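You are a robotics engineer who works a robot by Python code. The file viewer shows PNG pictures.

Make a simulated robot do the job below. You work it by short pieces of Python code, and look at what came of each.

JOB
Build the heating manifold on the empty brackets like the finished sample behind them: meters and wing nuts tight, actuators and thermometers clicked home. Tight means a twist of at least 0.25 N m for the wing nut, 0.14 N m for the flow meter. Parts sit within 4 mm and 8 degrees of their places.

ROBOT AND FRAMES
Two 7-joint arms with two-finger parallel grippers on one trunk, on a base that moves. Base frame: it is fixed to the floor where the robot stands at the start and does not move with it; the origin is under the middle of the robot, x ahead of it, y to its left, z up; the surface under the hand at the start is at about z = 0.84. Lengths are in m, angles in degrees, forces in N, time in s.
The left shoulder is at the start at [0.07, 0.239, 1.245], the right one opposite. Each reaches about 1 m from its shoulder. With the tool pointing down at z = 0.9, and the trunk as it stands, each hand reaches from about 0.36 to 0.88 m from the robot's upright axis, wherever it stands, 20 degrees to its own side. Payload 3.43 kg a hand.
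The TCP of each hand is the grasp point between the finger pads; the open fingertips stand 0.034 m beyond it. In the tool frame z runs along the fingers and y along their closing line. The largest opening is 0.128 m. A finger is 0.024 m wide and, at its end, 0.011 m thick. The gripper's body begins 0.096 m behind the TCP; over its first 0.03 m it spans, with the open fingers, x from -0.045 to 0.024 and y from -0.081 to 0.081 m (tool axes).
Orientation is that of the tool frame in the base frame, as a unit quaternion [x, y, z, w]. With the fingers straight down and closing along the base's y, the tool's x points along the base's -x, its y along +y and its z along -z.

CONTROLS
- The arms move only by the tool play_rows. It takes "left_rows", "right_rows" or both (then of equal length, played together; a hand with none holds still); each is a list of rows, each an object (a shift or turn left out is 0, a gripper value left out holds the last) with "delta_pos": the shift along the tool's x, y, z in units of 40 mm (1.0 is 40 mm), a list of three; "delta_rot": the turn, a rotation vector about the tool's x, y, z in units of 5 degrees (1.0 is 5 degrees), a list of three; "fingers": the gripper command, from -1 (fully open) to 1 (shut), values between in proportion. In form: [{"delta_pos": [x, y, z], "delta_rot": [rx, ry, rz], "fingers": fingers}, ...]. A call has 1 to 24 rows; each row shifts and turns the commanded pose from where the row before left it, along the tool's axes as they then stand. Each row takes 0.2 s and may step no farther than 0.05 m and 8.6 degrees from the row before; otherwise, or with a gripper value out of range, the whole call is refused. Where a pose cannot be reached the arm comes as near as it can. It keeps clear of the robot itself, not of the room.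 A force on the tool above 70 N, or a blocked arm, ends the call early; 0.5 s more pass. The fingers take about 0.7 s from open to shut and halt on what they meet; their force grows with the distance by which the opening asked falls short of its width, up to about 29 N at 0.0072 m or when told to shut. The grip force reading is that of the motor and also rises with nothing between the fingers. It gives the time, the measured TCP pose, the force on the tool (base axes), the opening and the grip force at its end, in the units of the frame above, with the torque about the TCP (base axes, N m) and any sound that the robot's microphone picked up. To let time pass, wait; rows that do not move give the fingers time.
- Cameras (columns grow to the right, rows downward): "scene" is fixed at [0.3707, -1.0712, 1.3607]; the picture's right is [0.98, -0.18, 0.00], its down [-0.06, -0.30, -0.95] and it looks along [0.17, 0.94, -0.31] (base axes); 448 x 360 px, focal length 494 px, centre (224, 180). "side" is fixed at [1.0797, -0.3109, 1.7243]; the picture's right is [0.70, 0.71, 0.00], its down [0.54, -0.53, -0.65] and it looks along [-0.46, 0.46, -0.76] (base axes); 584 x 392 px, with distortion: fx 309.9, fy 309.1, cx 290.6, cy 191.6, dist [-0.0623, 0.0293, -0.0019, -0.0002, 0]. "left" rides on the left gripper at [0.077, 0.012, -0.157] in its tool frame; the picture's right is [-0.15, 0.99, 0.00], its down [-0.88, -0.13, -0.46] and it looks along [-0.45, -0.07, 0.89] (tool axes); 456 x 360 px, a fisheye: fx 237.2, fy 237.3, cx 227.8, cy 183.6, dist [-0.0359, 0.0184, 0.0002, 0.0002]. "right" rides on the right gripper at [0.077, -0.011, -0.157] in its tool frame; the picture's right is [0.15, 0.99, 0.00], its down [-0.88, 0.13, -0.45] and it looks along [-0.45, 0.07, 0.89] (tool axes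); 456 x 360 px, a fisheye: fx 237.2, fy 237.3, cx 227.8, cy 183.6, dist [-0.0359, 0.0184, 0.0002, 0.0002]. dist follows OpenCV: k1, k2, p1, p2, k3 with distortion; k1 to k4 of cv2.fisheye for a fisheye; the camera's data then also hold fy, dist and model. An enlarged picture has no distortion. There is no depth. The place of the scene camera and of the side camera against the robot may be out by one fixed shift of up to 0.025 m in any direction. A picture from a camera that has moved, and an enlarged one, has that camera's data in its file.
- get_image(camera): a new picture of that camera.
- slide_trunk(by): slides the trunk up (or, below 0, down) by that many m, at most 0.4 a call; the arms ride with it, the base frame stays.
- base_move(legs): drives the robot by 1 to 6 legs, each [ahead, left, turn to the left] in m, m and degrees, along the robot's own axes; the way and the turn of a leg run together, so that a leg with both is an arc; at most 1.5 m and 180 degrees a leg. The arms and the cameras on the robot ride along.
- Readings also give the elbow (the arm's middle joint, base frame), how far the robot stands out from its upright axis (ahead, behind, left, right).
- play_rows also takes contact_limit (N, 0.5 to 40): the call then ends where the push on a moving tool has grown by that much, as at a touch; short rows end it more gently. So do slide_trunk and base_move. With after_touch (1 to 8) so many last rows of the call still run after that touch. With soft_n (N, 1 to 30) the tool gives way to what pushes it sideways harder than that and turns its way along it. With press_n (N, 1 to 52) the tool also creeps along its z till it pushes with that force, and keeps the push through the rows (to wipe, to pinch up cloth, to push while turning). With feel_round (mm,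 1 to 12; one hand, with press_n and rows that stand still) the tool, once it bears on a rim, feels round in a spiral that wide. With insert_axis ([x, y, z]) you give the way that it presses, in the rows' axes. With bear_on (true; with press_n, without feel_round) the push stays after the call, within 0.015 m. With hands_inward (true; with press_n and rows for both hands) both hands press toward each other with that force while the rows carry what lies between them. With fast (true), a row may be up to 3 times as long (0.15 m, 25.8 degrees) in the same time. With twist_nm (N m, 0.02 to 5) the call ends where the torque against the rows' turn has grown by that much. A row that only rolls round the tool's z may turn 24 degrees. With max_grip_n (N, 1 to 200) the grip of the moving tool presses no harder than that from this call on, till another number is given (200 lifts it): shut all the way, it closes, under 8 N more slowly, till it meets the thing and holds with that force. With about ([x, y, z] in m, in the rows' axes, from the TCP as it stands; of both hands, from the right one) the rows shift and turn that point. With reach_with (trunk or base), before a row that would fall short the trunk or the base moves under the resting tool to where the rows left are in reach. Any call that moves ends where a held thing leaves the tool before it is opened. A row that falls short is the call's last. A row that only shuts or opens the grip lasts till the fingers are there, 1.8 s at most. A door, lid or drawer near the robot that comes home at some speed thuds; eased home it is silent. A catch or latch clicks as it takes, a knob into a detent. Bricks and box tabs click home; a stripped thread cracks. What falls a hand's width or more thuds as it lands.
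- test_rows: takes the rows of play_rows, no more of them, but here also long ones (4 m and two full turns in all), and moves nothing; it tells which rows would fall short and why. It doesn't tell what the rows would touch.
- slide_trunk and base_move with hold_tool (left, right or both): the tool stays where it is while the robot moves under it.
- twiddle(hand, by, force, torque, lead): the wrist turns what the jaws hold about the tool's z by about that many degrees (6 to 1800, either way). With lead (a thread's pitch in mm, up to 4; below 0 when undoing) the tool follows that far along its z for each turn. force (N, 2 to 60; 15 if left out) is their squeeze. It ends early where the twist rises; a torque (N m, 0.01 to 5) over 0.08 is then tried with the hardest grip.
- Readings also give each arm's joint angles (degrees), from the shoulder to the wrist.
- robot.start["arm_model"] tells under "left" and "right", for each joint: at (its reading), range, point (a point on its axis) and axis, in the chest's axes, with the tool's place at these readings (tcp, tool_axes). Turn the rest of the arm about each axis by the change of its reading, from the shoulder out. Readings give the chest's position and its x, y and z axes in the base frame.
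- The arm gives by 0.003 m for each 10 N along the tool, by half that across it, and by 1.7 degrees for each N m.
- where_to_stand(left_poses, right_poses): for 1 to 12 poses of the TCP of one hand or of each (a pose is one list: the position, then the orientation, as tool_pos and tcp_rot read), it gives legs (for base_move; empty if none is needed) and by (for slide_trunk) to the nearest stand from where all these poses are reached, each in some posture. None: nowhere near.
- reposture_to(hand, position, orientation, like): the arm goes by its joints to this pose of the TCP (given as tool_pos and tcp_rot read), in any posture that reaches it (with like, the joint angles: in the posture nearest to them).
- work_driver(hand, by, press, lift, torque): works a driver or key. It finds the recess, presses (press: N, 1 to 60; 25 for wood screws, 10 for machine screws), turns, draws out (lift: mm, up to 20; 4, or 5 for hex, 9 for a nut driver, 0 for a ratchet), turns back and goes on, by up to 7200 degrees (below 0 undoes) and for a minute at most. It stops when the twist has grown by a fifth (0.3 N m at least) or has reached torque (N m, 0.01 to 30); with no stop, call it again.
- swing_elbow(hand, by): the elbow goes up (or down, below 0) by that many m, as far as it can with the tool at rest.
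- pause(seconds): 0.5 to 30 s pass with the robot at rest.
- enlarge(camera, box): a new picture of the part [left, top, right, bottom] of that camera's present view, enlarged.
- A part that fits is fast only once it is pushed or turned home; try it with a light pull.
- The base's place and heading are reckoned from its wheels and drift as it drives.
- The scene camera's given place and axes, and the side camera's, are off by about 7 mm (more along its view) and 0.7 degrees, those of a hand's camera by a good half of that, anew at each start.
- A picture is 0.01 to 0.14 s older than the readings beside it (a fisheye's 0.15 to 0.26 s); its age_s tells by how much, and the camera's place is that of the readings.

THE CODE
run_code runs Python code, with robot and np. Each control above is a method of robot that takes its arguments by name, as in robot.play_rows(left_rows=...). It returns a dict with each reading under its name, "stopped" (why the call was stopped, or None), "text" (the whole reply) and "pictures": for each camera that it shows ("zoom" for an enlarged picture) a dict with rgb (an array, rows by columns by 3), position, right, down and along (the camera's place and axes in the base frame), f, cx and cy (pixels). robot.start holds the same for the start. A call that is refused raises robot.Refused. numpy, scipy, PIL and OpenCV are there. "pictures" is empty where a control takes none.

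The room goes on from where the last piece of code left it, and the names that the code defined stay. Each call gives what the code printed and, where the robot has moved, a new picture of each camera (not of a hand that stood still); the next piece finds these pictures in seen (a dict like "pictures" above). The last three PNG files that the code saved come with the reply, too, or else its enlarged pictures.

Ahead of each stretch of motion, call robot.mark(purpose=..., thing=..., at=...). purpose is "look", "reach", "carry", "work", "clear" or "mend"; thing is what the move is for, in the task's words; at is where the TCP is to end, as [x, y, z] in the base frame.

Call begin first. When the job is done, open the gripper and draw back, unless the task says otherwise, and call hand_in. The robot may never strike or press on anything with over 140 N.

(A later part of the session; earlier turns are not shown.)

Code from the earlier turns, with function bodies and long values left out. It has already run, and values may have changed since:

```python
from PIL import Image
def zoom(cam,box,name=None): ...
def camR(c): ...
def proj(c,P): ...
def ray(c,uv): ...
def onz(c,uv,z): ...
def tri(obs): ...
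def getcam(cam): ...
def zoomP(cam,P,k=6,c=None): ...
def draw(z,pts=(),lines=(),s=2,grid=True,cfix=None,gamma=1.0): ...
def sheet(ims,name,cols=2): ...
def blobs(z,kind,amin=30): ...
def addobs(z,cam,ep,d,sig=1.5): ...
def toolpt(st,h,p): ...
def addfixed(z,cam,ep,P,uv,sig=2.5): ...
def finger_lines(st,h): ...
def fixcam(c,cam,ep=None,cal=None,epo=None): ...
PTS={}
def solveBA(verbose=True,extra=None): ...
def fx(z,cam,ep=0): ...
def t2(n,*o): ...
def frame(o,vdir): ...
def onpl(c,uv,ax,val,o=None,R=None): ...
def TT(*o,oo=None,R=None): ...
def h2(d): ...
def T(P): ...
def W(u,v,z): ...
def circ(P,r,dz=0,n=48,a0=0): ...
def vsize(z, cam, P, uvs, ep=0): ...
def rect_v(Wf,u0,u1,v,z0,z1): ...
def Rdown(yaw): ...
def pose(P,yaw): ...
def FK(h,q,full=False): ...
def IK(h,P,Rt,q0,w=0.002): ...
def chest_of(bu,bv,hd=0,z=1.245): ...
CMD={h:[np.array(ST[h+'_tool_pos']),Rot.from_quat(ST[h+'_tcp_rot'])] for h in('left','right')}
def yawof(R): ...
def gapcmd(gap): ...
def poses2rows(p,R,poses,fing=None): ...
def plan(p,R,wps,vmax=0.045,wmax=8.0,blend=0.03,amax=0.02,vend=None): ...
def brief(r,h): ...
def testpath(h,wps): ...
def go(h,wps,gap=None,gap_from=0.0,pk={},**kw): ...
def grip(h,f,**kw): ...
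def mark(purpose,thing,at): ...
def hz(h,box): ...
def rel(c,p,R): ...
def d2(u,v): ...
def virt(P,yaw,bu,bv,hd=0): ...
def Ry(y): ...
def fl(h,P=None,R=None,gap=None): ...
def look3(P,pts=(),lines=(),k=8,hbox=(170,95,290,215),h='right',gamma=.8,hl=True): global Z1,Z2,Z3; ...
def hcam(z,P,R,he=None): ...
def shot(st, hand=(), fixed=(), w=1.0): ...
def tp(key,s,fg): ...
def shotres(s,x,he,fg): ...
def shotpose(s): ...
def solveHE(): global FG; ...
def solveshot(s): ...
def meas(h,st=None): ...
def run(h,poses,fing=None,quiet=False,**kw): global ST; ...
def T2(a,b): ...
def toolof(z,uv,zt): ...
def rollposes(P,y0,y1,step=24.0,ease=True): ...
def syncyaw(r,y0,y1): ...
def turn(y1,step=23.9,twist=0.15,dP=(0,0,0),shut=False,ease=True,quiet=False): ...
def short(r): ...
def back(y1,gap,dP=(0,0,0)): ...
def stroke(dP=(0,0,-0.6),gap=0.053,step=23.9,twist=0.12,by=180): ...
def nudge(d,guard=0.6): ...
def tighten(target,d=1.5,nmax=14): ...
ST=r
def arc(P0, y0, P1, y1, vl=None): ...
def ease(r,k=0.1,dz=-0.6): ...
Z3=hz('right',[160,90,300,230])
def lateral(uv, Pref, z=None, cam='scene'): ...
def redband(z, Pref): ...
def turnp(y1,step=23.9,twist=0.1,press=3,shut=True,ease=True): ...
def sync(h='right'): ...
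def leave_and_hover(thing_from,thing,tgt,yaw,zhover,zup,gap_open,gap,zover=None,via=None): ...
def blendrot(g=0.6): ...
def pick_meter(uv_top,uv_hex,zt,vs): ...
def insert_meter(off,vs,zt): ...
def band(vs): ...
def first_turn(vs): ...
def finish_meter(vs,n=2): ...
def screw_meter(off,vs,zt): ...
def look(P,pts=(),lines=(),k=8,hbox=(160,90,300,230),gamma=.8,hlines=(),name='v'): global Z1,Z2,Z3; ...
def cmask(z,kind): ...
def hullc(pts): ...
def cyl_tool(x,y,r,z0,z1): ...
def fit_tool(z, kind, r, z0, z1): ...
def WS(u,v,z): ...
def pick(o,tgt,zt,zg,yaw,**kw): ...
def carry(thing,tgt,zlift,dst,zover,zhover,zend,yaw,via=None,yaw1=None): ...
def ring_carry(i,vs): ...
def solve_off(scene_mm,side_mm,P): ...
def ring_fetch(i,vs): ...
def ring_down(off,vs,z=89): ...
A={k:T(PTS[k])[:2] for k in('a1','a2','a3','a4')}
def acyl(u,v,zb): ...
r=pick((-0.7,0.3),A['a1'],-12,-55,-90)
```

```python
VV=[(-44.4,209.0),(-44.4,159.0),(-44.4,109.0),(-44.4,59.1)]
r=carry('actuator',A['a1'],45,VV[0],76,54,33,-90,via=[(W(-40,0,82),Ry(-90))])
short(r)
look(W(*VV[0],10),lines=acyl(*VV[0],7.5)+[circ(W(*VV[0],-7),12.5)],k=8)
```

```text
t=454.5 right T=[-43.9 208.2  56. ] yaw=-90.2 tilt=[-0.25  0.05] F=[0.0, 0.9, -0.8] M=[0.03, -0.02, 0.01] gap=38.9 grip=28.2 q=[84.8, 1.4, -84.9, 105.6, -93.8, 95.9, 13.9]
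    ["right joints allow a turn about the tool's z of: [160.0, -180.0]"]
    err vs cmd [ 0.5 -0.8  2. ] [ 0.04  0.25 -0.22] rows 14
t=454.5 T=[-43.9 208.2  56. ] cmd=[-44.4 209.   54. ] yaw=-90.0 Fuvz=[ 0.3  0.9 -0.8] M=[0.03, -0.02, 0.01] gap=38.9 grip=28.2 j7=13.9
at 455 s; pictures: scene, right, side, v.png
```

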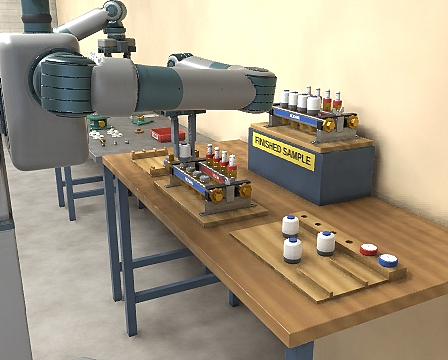

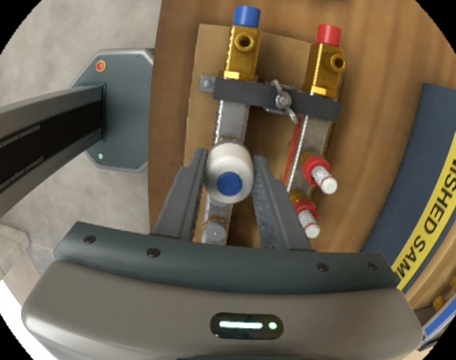

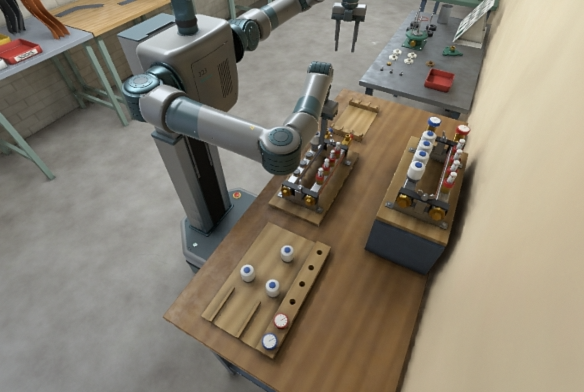

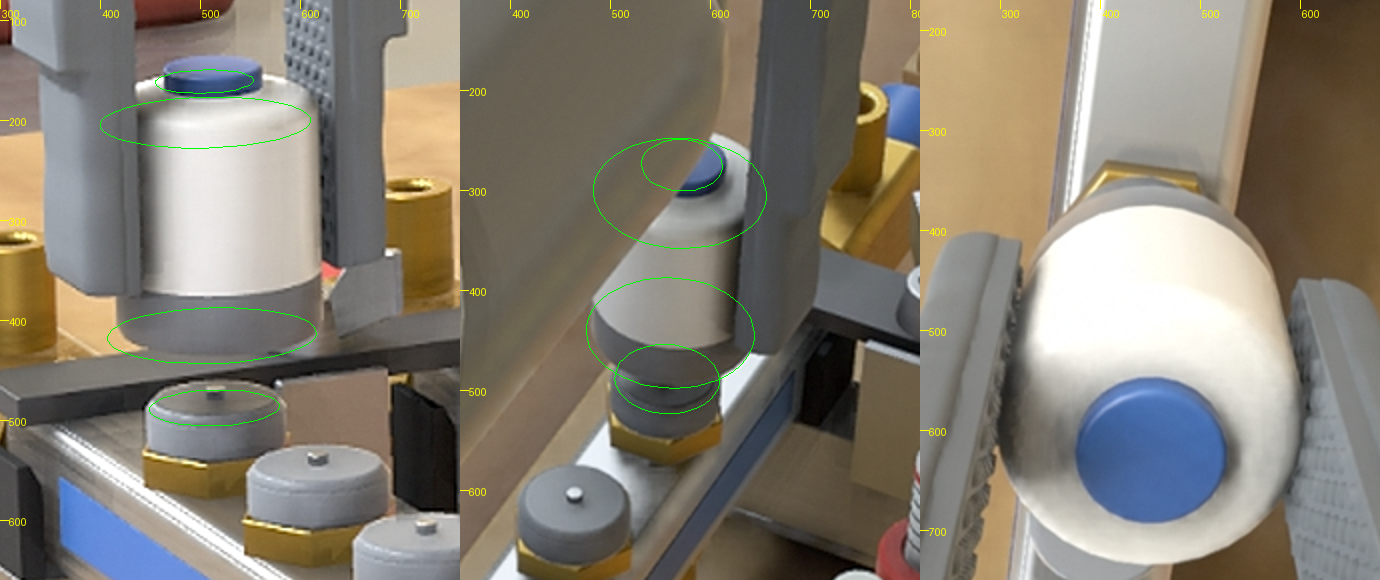

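```python
off=solve_off(1.2,1.2,W(*VV[0],10)); print(off)
def act_down(off,uv,z,lim=12,zend=28):
    CMD['right'][0]=W(uv[0]+off[0],uv[1]+off[1],z)
    mark('work','actuator',W(*uv,33))
    r=go('right',[(W(*uv,z-4),Ry(-90),0.003),(W(*uv,zend),Ry(-90),0.003)],pk=dict(vmax=0.005,blend=0.0005,amax=0.01),contact_limit=lim,quiet=True); short(r)
    look(W(*uv,10),lines=acyl(*uv,-13.5),k=8)
    return r
r=act_down(off,VV[0],56.3)
print(r['text'])
```

```text
[1.3099 0.0395]
t=457.4 T=[-45.8 207.   32.4] cmd=[-44.4 209.   32.4] yaw=-90.0 Fuvz=[-2.1 -1.9 -0.4] M=[0.06, -0.02, -0.01] gap=38.9 grip=28.4 j7=13.7 ['heard: snap', "stopped in row 10 (right hand): the force on the tool changed by as much as was asked; the commanded pose now lies on the row's line, as far along as the tool got"]
clock: 457.4
left_tool_pos: [0.3118, 0.7772, 1.1612]
left_tcp_rot: [0.474, 0.88, 0.0, 0.0]
left_ft_force: [0.8, 0.5, 0.2]
left_ft_torque: [-0.01, 0.04, 0.01]
left_finger_gap: 0.0579
left_gripper_force: 0.0
left_joint angles: [10.1, 89.8, 17.3, 118.6, 103.6, -113.9, -41.8]
left_elbow: [0.006, 0.8198, 1.2564]
right_tool_pos: [0.5012, 0.3937, 0.9806]
right_tcp_rot: [0.598, 0.801, 0.0, -0.002]
right_ft_force: [-1.5, -2.4, -0.4]
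right_ft_torque: [0.06, -0.02, -0.01]
right_finger_gap: 0.0389
right_gripper_force: 28.4
right_joint angles: [83.1, 1.5, -86.6, 105.6, -96.0, 94.6, 13.7]
right_elbow: [0.6378, 0.0853, 1.1939]
right joints allow a turn about the tool's z of: [160.0, -180.0]
trunk travel left (down, up): [-0.724, 0.216]
robot x, y, heading: [0.1022, 0.1499, 16.7]
stands out: [0.568, 0.299, 0.742, 0.301]
chest position: [0.1058, 0.1553, 1.2433]
chest axes: [[0.9583, 0.2857, -0.003], [-0.2858, 0.9583, -0.0023], [0.0022, 0.0031, 1.0]]
heard: snap
stopped in row 10 (right hand): the force on the tool changed by as much as was asked; the commanded pose now lies on the row's line, as far along as the tool got
at 457 s; pictures: scene, right, side, v.png
```

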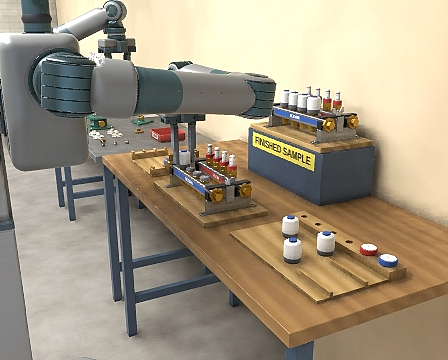

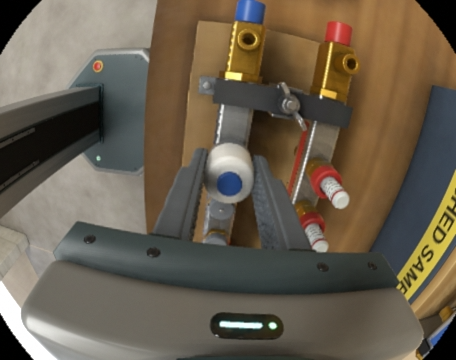

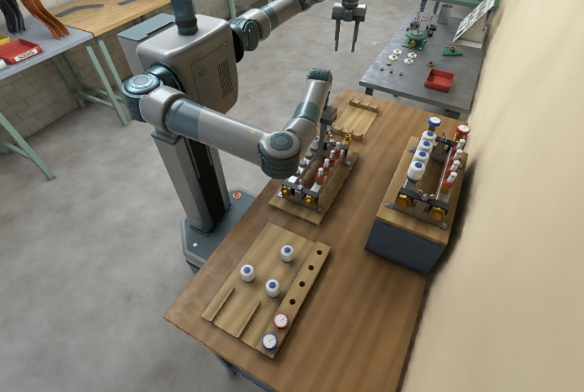

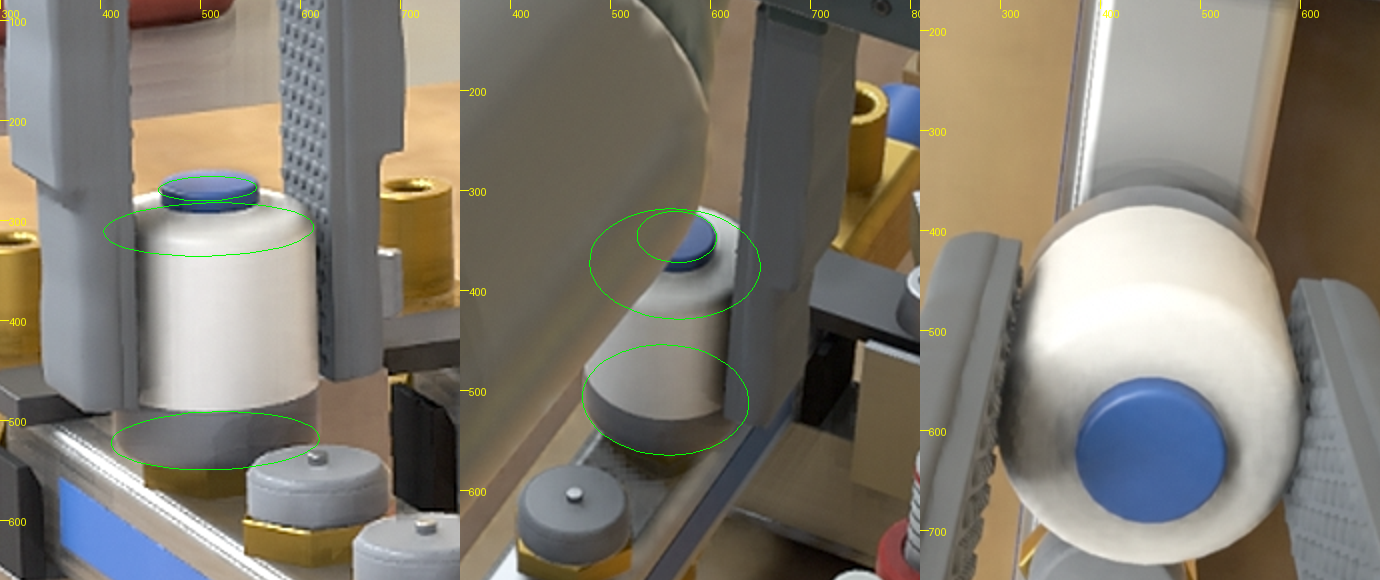

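```python
def pull(thing,d=1.8):
    P,R=CMD['right']; P1=P+np.array([0,0,d/1000]); mark('work',thing,P1)
    r=run('right',[(P1,R)]*4,quiet=True); short(r); return r
r=pull('actuator')
look(W(*VV[0],10),lines=acyl(*VV[0],-13.5),k=8)
```

```text
t=458.2 T=[-45.8 207.1  32.4] cmd=[-44.4 209.   34.2] yaw=-90.0 Fuvz=[-0.2 -2.7 -3.1] M=[0.05, -0.06, -0.01] gap=38.9 grip=28.9 j7=13.8
at 458 s; pictures: scene, side, v.png
```

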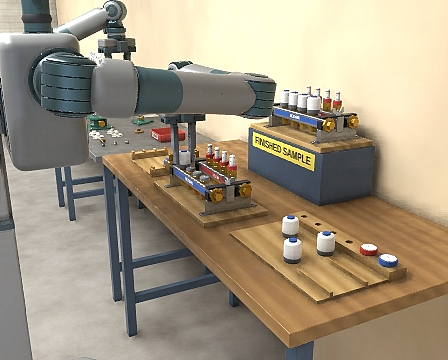

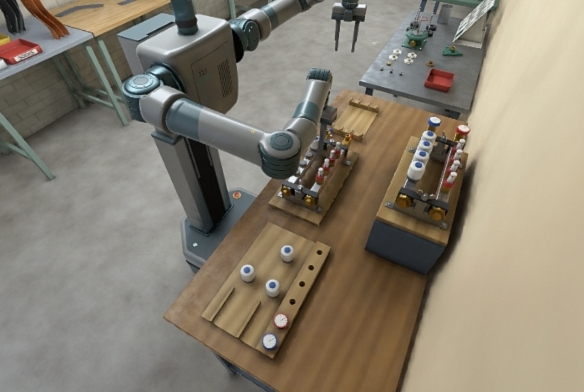

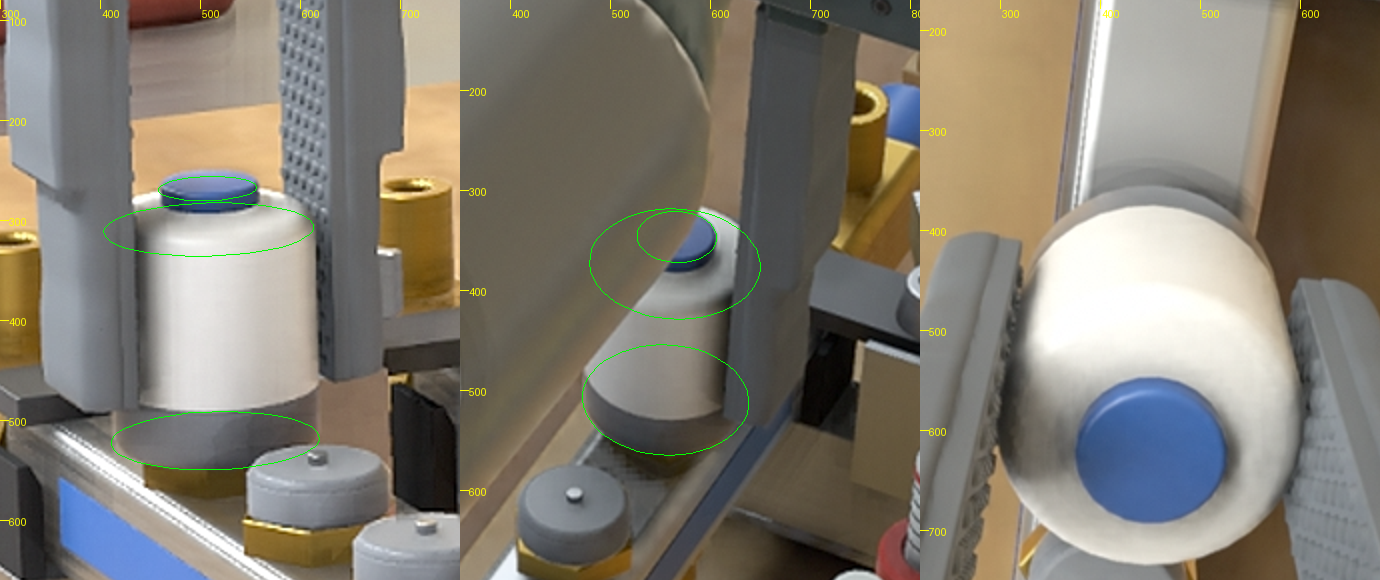

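```python
r=leave_and_hover('actuator','actuator',A['a2'],-90,-8,82,0.058,0.058,zover=35,via=[(W(-35,0,80),Ry(-90))])
short(r)
look(W(*A['a2'],-55),lines=acyl(*A['a2'],-101)+fl('right'),k=6)
zt=T(meas('right')[0])[2]+51
print(zt,fit_tool(Z3,'blue',9.5,zt,zt+4))
```

```text
t=462.9 right T=[  64.9 -211.8   -9.1] yaw=-90.2 tilt=[ 0.18 -0.14] F=[-0.4, -0.3, 0.0] M=[0.01, -0.01, 0.03] gap=57.7 grip=0.1 q=[77.1, 53.3, -82.4, 110.4, -98.6, 89.9, -33.4]
    ["right joints allow a turn about the tool's z of: [210.0, -140.0]"]
    err vs cmd [-1.1 -0.3 -1.1] [-0.14 -0.18 -0.22] rows 14
t=462.9 T=[  64.9 -211.8   -9.1] cmd=[  65.9 -211.4   -8. ] yaw=-90.0 Fuvz=[-0.5 -0.2  0. ] M=[0.01, -0.01, 0.03] gap=57.7 grip=0.1 j7=-33.4 
41.92104405240633 (array([-1.7546,  0.0144]), 0.9243417975501814)
at 463 s; pictures: scene, right, side, v.png
```

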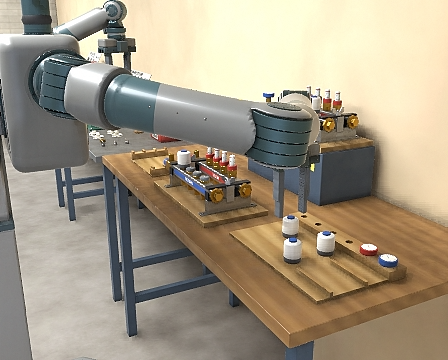

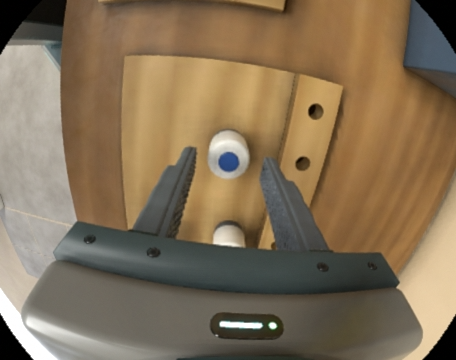

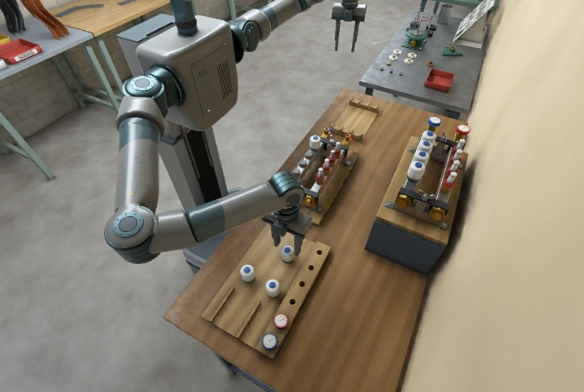

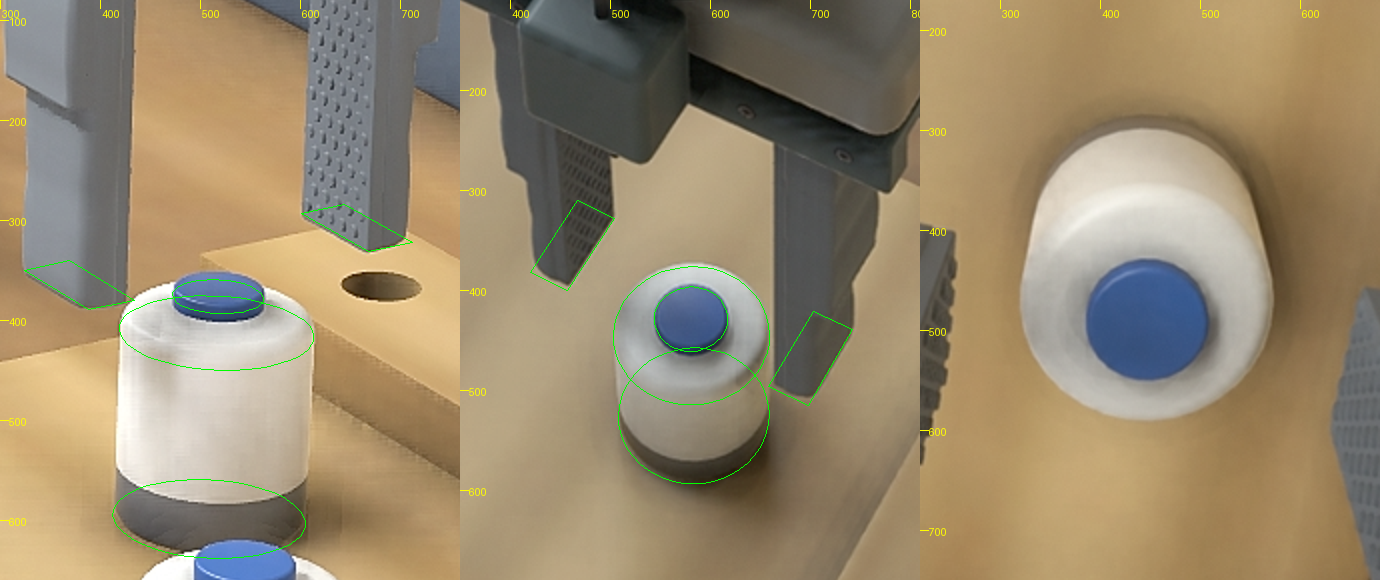

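```python
def act_fetch(key,o,zt,uv):
    r=pick(o,A[key],zt,-55,-90)
    assert 0.036<r['right_finger_gap']<0.042 and not r['stopped']
    r=carry('actuator',A[key],45,uv,76,54,33,-90,via=[(W(-40,-10,82),Ry(-90))]); short(r)
    look(W(*uv,10),lines=acyl(*uv,7.5)+[circ(W(*uv,-7),12.5)],k=8)
act_fetch('a2',(-0.7,0),-8.7,VV[1])
```

```text
t=465.2 T=[  64.3 -211.   -54.7] cmd=[  65.9 -211.4  -55. ] yaw=-90.0 Fuvz=[-0.2  1.2  0.3] M=[0.04, -0.01, -0.04] gap=39.1 grip=29.0 j7=-34.5 
t=468.6 right T=[-46.1 158.4  54.9] yaw=-89.6 tilt=[0.3  0.21] F=[0.5, 0.6, -0.2] M=[-0.05, 0.0, 0.0] gap=39.1 grip=29.1 q=[84.0, 7.8, -84.2, 112.8, -94.0, 96.7, 14.0]
    ["right joints allow a turn about the tool's z of: [160.0, -180.0]"]
    err vs cmd [-1.7 -0.6  0.9] [ 0.21 -0.3   0.35] rows 14
t=468.6 T=[-46.1 158.4  54.9] cmd=[-44.4 159.   54. ] yaw=-90.0 Fuvz=[ 0.7  0.4 -0.2] M=[-0.05, 0.0, 0.0] gap=39.1 grip=29.1 j7=14.0
at 469 s; pictures: scene, right, side, v.png
```

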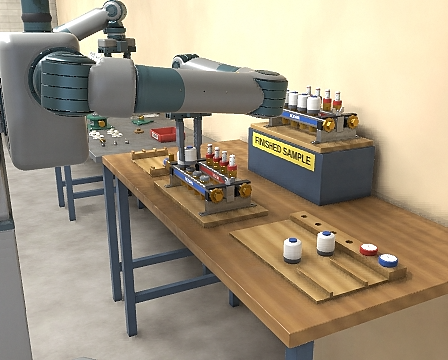

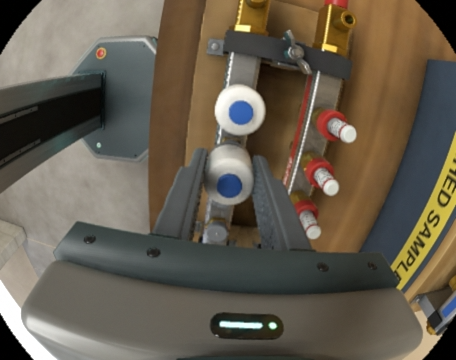

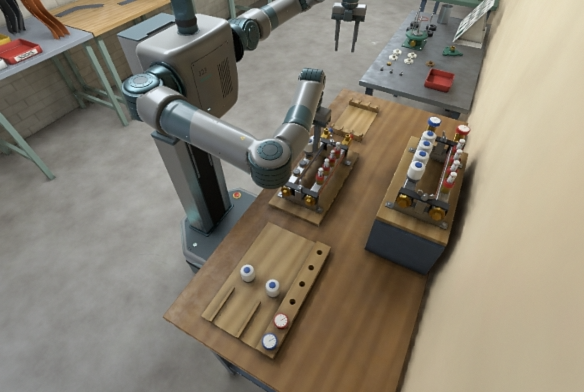

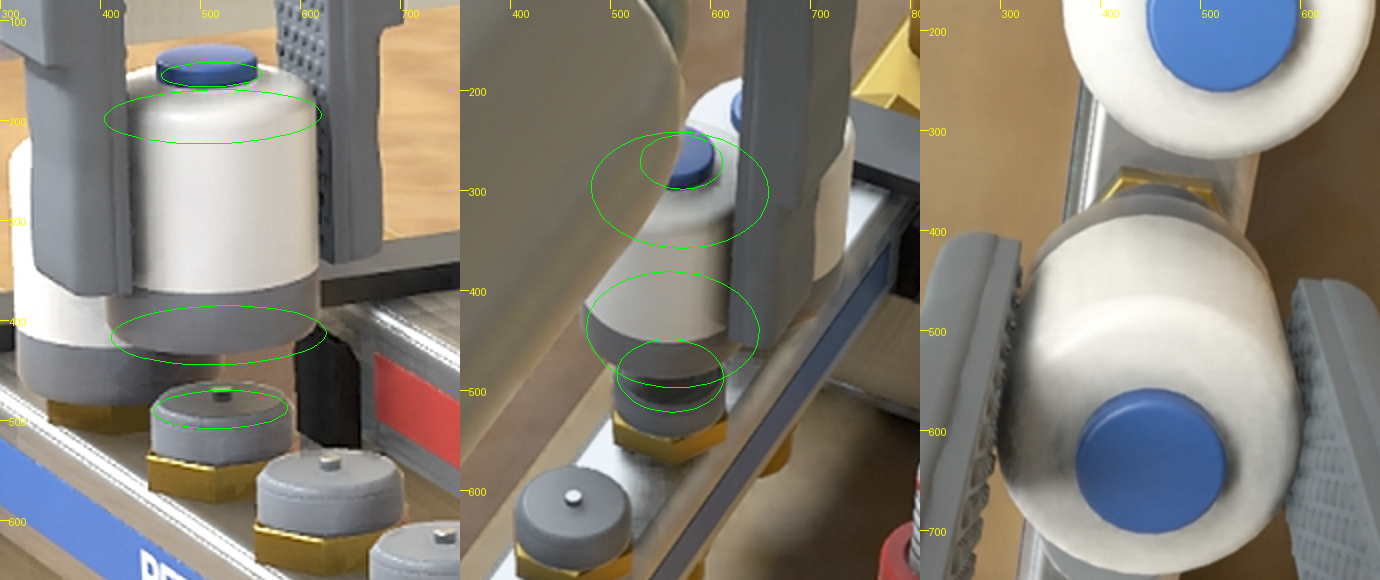

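```python
off=solve_off(-1.4,-1.2,W(*VV[1],10)); print(off)
r=act_down(off,VV[1],56)
if 'snap' in r['text']:
    r=pull('actuator',2.5); look(W(*VV[1],10),lines=acyl(*VV[1],-13.5),k=8)
```

```text
[-1.4344  0.1991]
t=470.9 T=[-44.8 160.5  33.5] cmd=[-44.4 159.   28. ] yaw=-90.0 Fuvz=[0.8 1.5 9.5] M=[0.05, 0.0, 0.02] gap=39.1 grip=28.3 j7=13.2 ['heard: snap']
t=471.8 T=[-44.8 160.5  33.5] cmd=[-44.4 159.   30.5] yaw=-90.0 Fuvz=[1.5 4.4 4.3] M=[0.01, 0.02, 0.03] gap=39.1 grip=29.0 j7=13.3
at 472 s; pictures: scene, right, side, v.png
```

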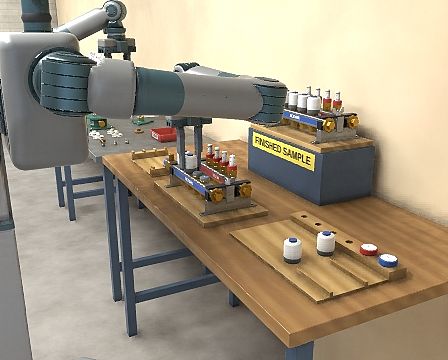

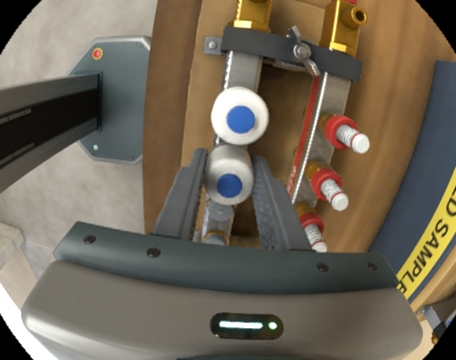

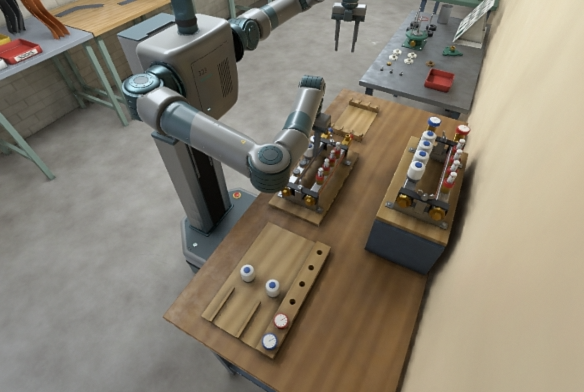

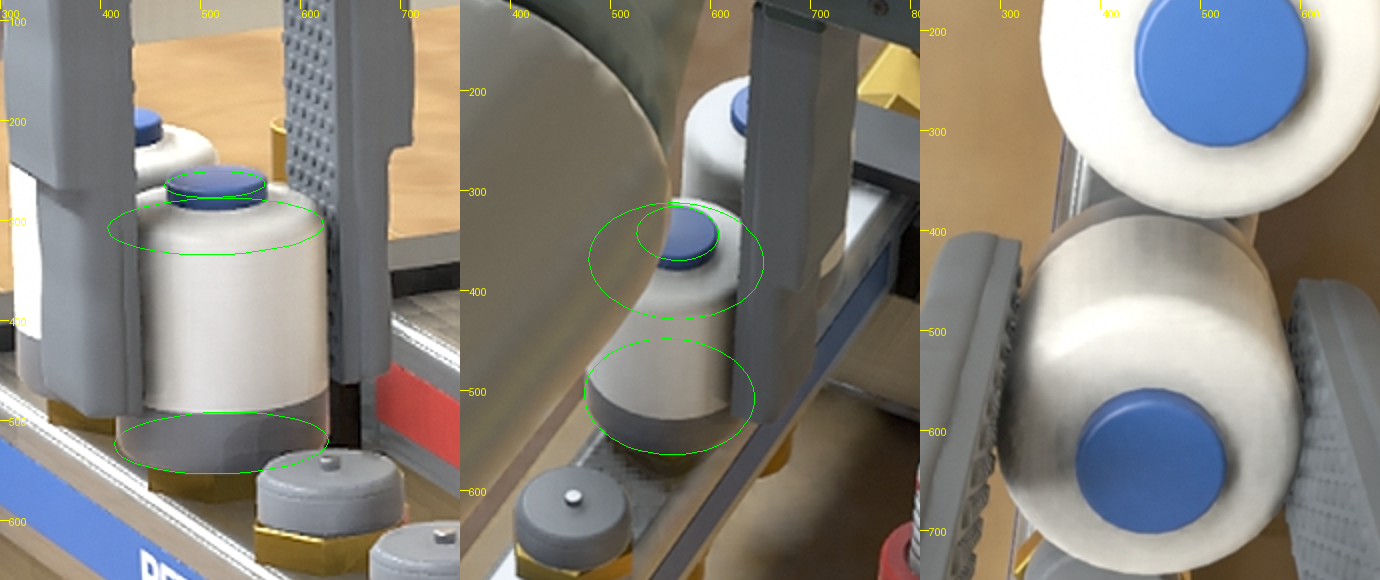

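```python
def pull(thing,F=4.0):
    fz=ST['right_ft_force'][2]; d=(fz+F+0.7)/1.9
    P,R=CMD['right']; P1=P+np.array([0,0,d/1000]); mark('work',thing,P1)
    r=run('right',[(P1,R)]*4,quiet=True); short(r); return r
r=pull('actuator',3.5)
```

```text
t=472.7 T=[-44.8 160.5  33.6] cmd=[-44.4 159.   35. ] yaw=-90.0 Fuvz=[ 1.6  5.4 -8.1] M=[0.08, -0.04, -0.01] gap=39.1 grip=29.2 j7=13.5
at 473 s; pictures: scene, side
```

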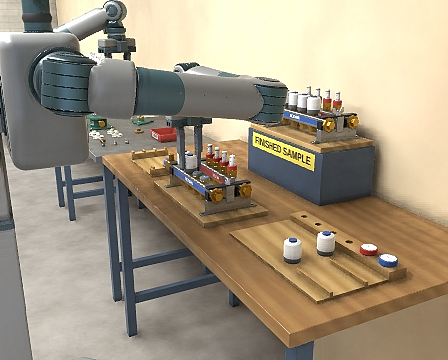

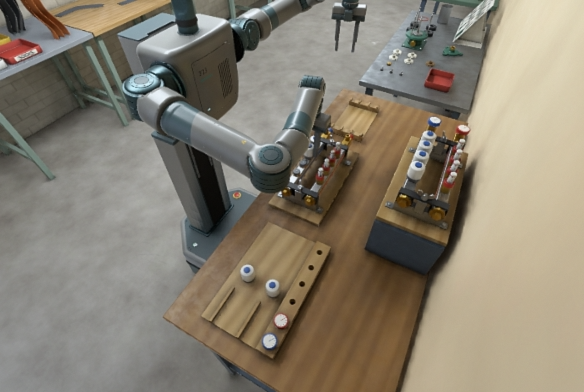

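```python
def act_next(key):
    r=leave_and_hover('actuator','actuator',A[key],-90,-8,82,0.058,0.058,zover=30,via=[(W(-38,-10,80),Ry(-90))]); short(r)
    look(W(*A[key],-55),lines=acyl(*A[key],-101)+fl('right'),k=6)
    zt=T(meas('right')[0])[2]+51
    print(zt,fit_tool(Z3,'blue',9.5,zt,zt+4))
act_next('a3')
```

```text
t=477.7 right T=[  -9.1 -329.2   -6.6] yaw=-90.1 tilt=[-0.14 -0.18] F=[0.0, -0.2, -0.3] M=[-0.01, -0.02, 0.0] gap=58.1 grip=0.1 q=[71.2, 71.6, -78.6, 117.8, -98.4, 87.1, -44.1]
    ["right joints allow a turn about the tool's z of: [210.0, -120.0]"]
    err vs cmd [-3.6 -4.   1.4] [-0.18  0.14 -0.13] rows 15
t=477.7 T=[  -9.1 -329.2   -6.6] cmd=[  -5.5 -325.2   -8. ] yaw=-90.0 Fuvz=[-0.1 -0.2 -0.3] M=[-0.01, -0.02, 0.0] gap=58.1 grip=0.1 j7=-44.1 
44.42104405240627 (array([1.1811, 3.0271]), 0.9132202383384705)
at 478 s; pictures: scene, right, side, v.png
```

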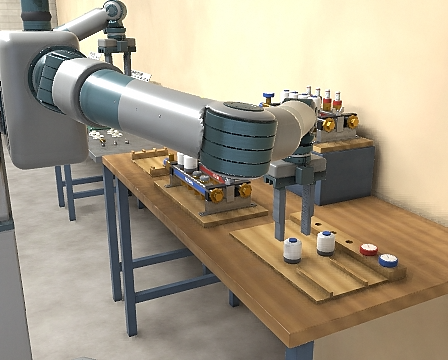

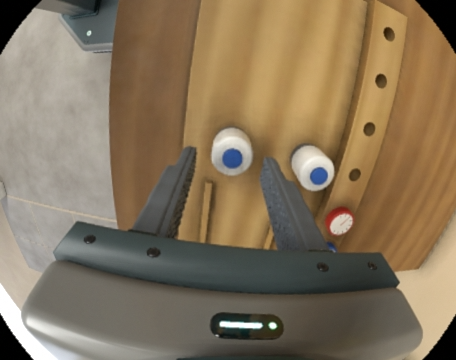

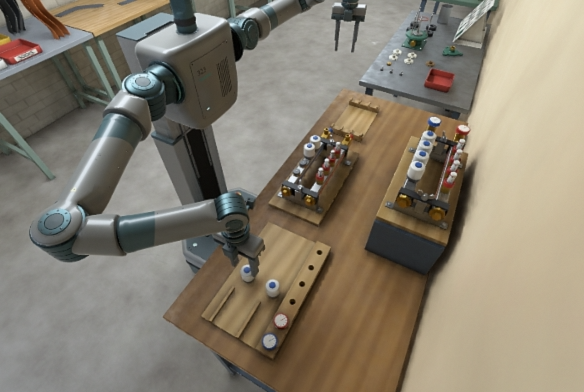

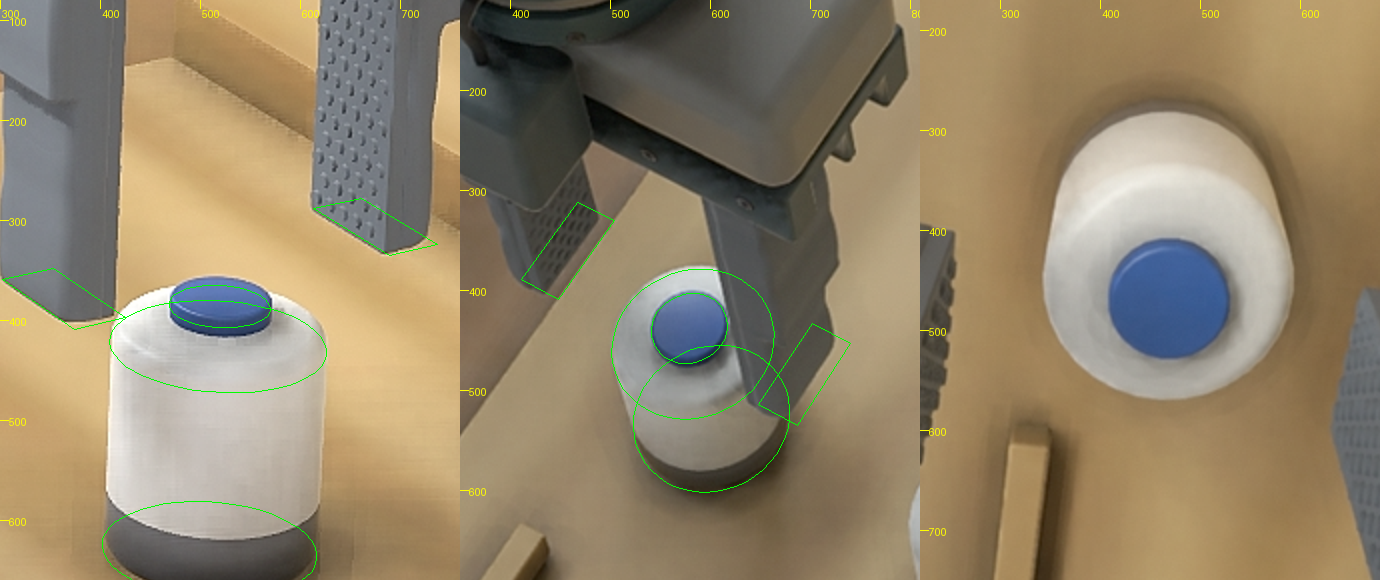

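```python
act_fetch('a3',(1.7,3.0),-6.6,VV[2])
```

```text
t=480.4 T=[  -4.7 -327.2  -56.2] cmd=[  -5.5 -325.2  -55. ] yaw=-90.0 Fuvz=[-0.1 -0.1  1.3] M=[0.01, -0.03, -0.01] gap=38.9 grip=29.4 j7=-44.2 
t=483.9 right T=[-43.9 108.8  53.9] yaw=-90.2 tilt=[ 0.09 -0.07] F=[-0.4, 0.2, -0.5] M=[0.03, -0.01, -0.01] gap=38.9 grip=29.1 q=[83.3, 14.6, -83.5, 117.8, -93.7, 97.3, 12.7]
    ["right joints allow a turn about the tool's z of: [160.0, -180.0]"]
    err vs cmd [ 0.5 -0.2 -0.1] [-0.07 -0.09 -0.22] rows 15
t=483.9 T=[-43.9 108.8  53.9] cmd=[-44.4 109.   54. ] yaw=-90.0 Fuvz=[-0.3  0.3 -0.5] M=[0.03, -0.01, -0.01] gap=38.9 grip=29.1 j7=12.7
at 484 s; pictures: scene, right, side, v.png
```

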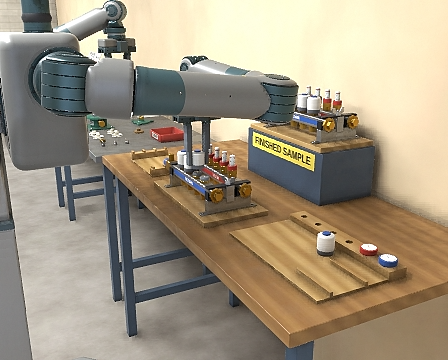

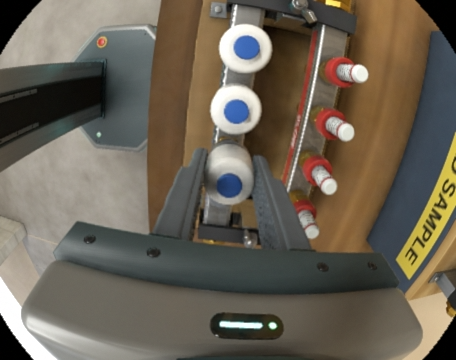

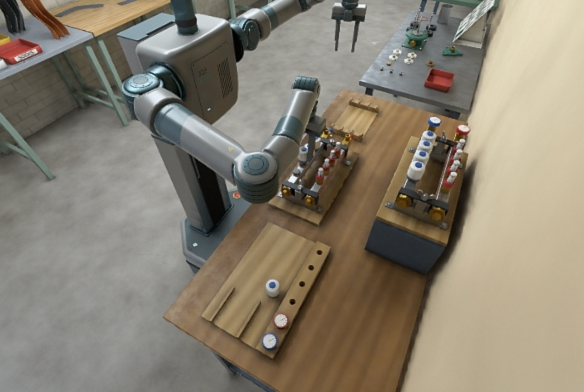

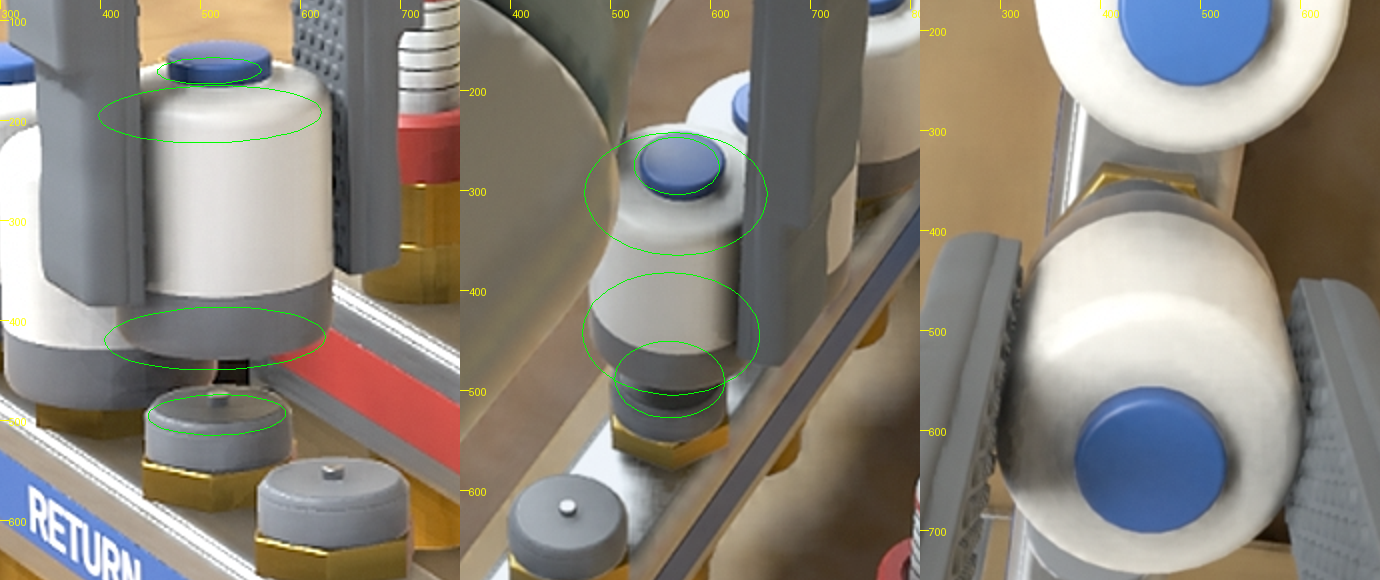

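```python
def pull(thing,F=4.0):
    fz=ST['right_ft_force'][2]; d=(fz+F+0.7)/2.2
    P,R=CMD['right']; P1=P+np.array([0,0,d/1000]); mark('work',thing,P1)
    r=run('right',[(P1,R)]*4,quiet=True); short(r); return r
off=solve_off(1.5,1.3,W(*VV[2],10)); print(off)
r=act_down(off,VV[2],56)
if 'snap' in r['text']:
    r=pull('actuator',4); look(W(*VV[2],10),lines=acyl(*VV[2],-13.5),k=8)
```

```text
[ 1.5536 -0.1891]
t=486.3 T=[-44.9 108.5  30.3] cmd=[-44.4 109.   28. ] yaw=-90.0 Fuvz=[-1.9 -0.1  8. ] M=[-0.08, -0.01, 0.0] gap=38.9 grip=29.0 j7=12.3 ['heard: snap']
t=487.1 T=[-44.9 108.5  30.3] cmd=[-44.4 109.   33.8] yaw=-90.0 Fuvz=[-1.4  2.6 -3.8] M=[0.0, -0.08, -0.03] gap=38.9 grip=28.8 j7=12.5
at 487 s; pictures: scene, right, side, v.png
```

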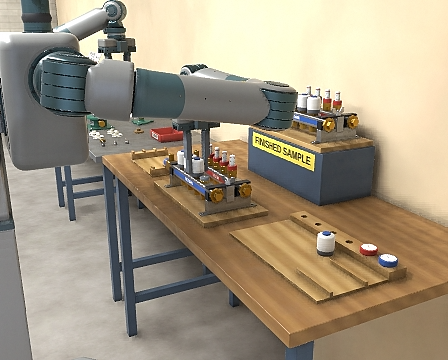

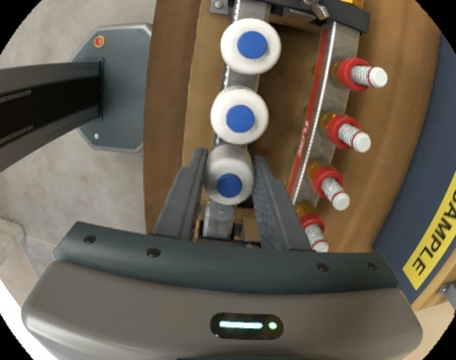

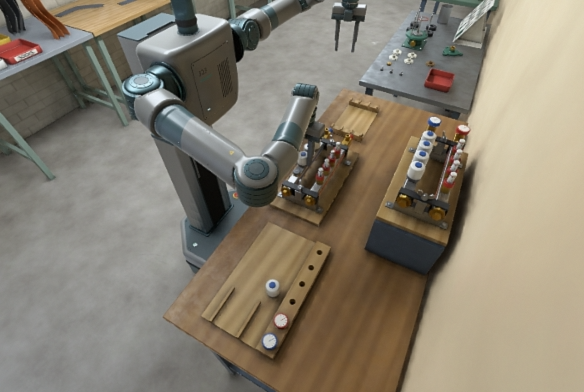

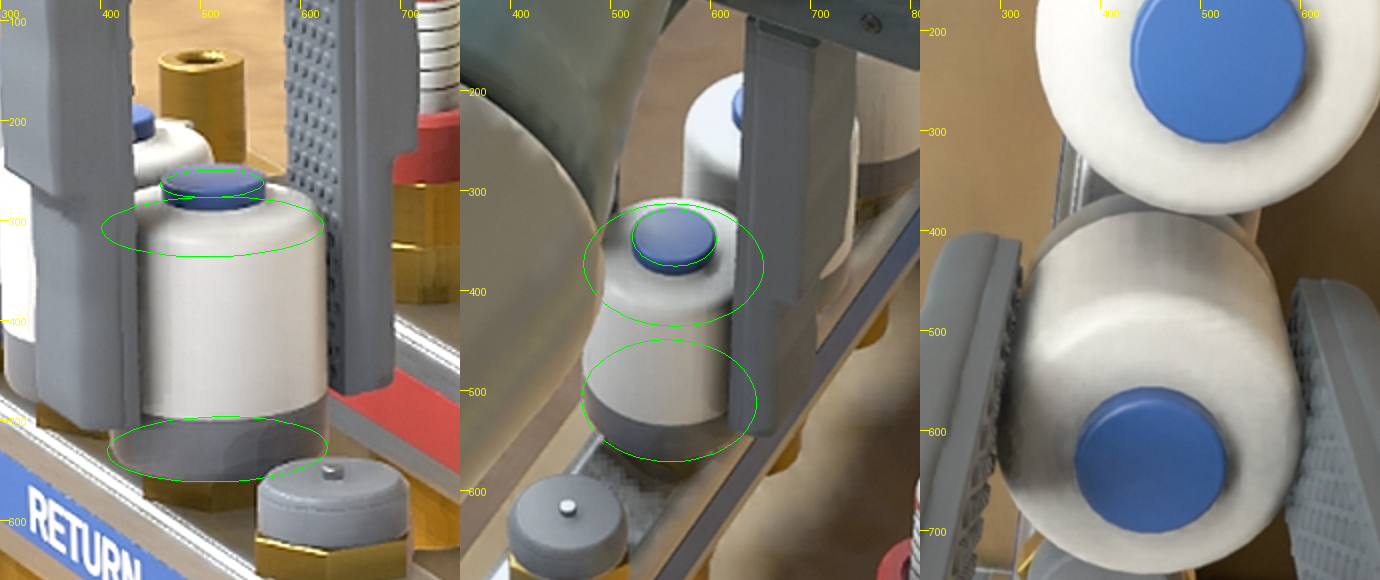

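```python
r=leave_and_hover('actuator','actuator',A['a4'],-90,-8,82,0.054,0.054,zover=30,via=[(W(-38,-10,80),Ry(-90))]); short(r)
look(W(*A['a4'],-55),lines=acyl(*A['a4'],-101)+fl('right'),k=6)
zt=T(meas('right')[0])[2]+51
print(zt,fit_tool(Z3,'blue',9.5,zt,zt+4))
# pictures of the thermometers from here, no motion
z=hz('right',[270,150,380,250]); Image.fromarray(z['rgb']).resize((z['rgb'].shape[1]*2,z['rgb'].shape[0]*2)).save('c.png')
```

```text
t=491.1 right T=[  83.  -330.7  -11.1] yaw=-90.2 tilt=[0.07 0.09] F=[0.1, 0.4, 0.5] M=[0.01, 0.0, 0.01] gap=53.7 grip=0.1 q=[75.1, 62.2, -80.2, 100.7, -97.3, 87.6, -51.8]
    ["right joints allow a turn about the tool's z of: [220.0, -120.0]"]
    err vs cmd [-0.3 -0.7 -3.1] [ 0.09 -0.07 -0.22] rows 14
t=491.1 T=[  83.  -330.7  -11.1] cmd=[  83.3 -330.    -8. ] yaw=-90.0 Fuvz=[0.2 0.4 0.5] M=[0.01, 0.0, 0.01] gap=53.7 grip=0.1 j7=-51.8 
39.92104405240633 (array([-1.9843,  0.1149]), 0.9188793374627409)
at 491 s; pictures: scene, right, side, v.png, c.png
```

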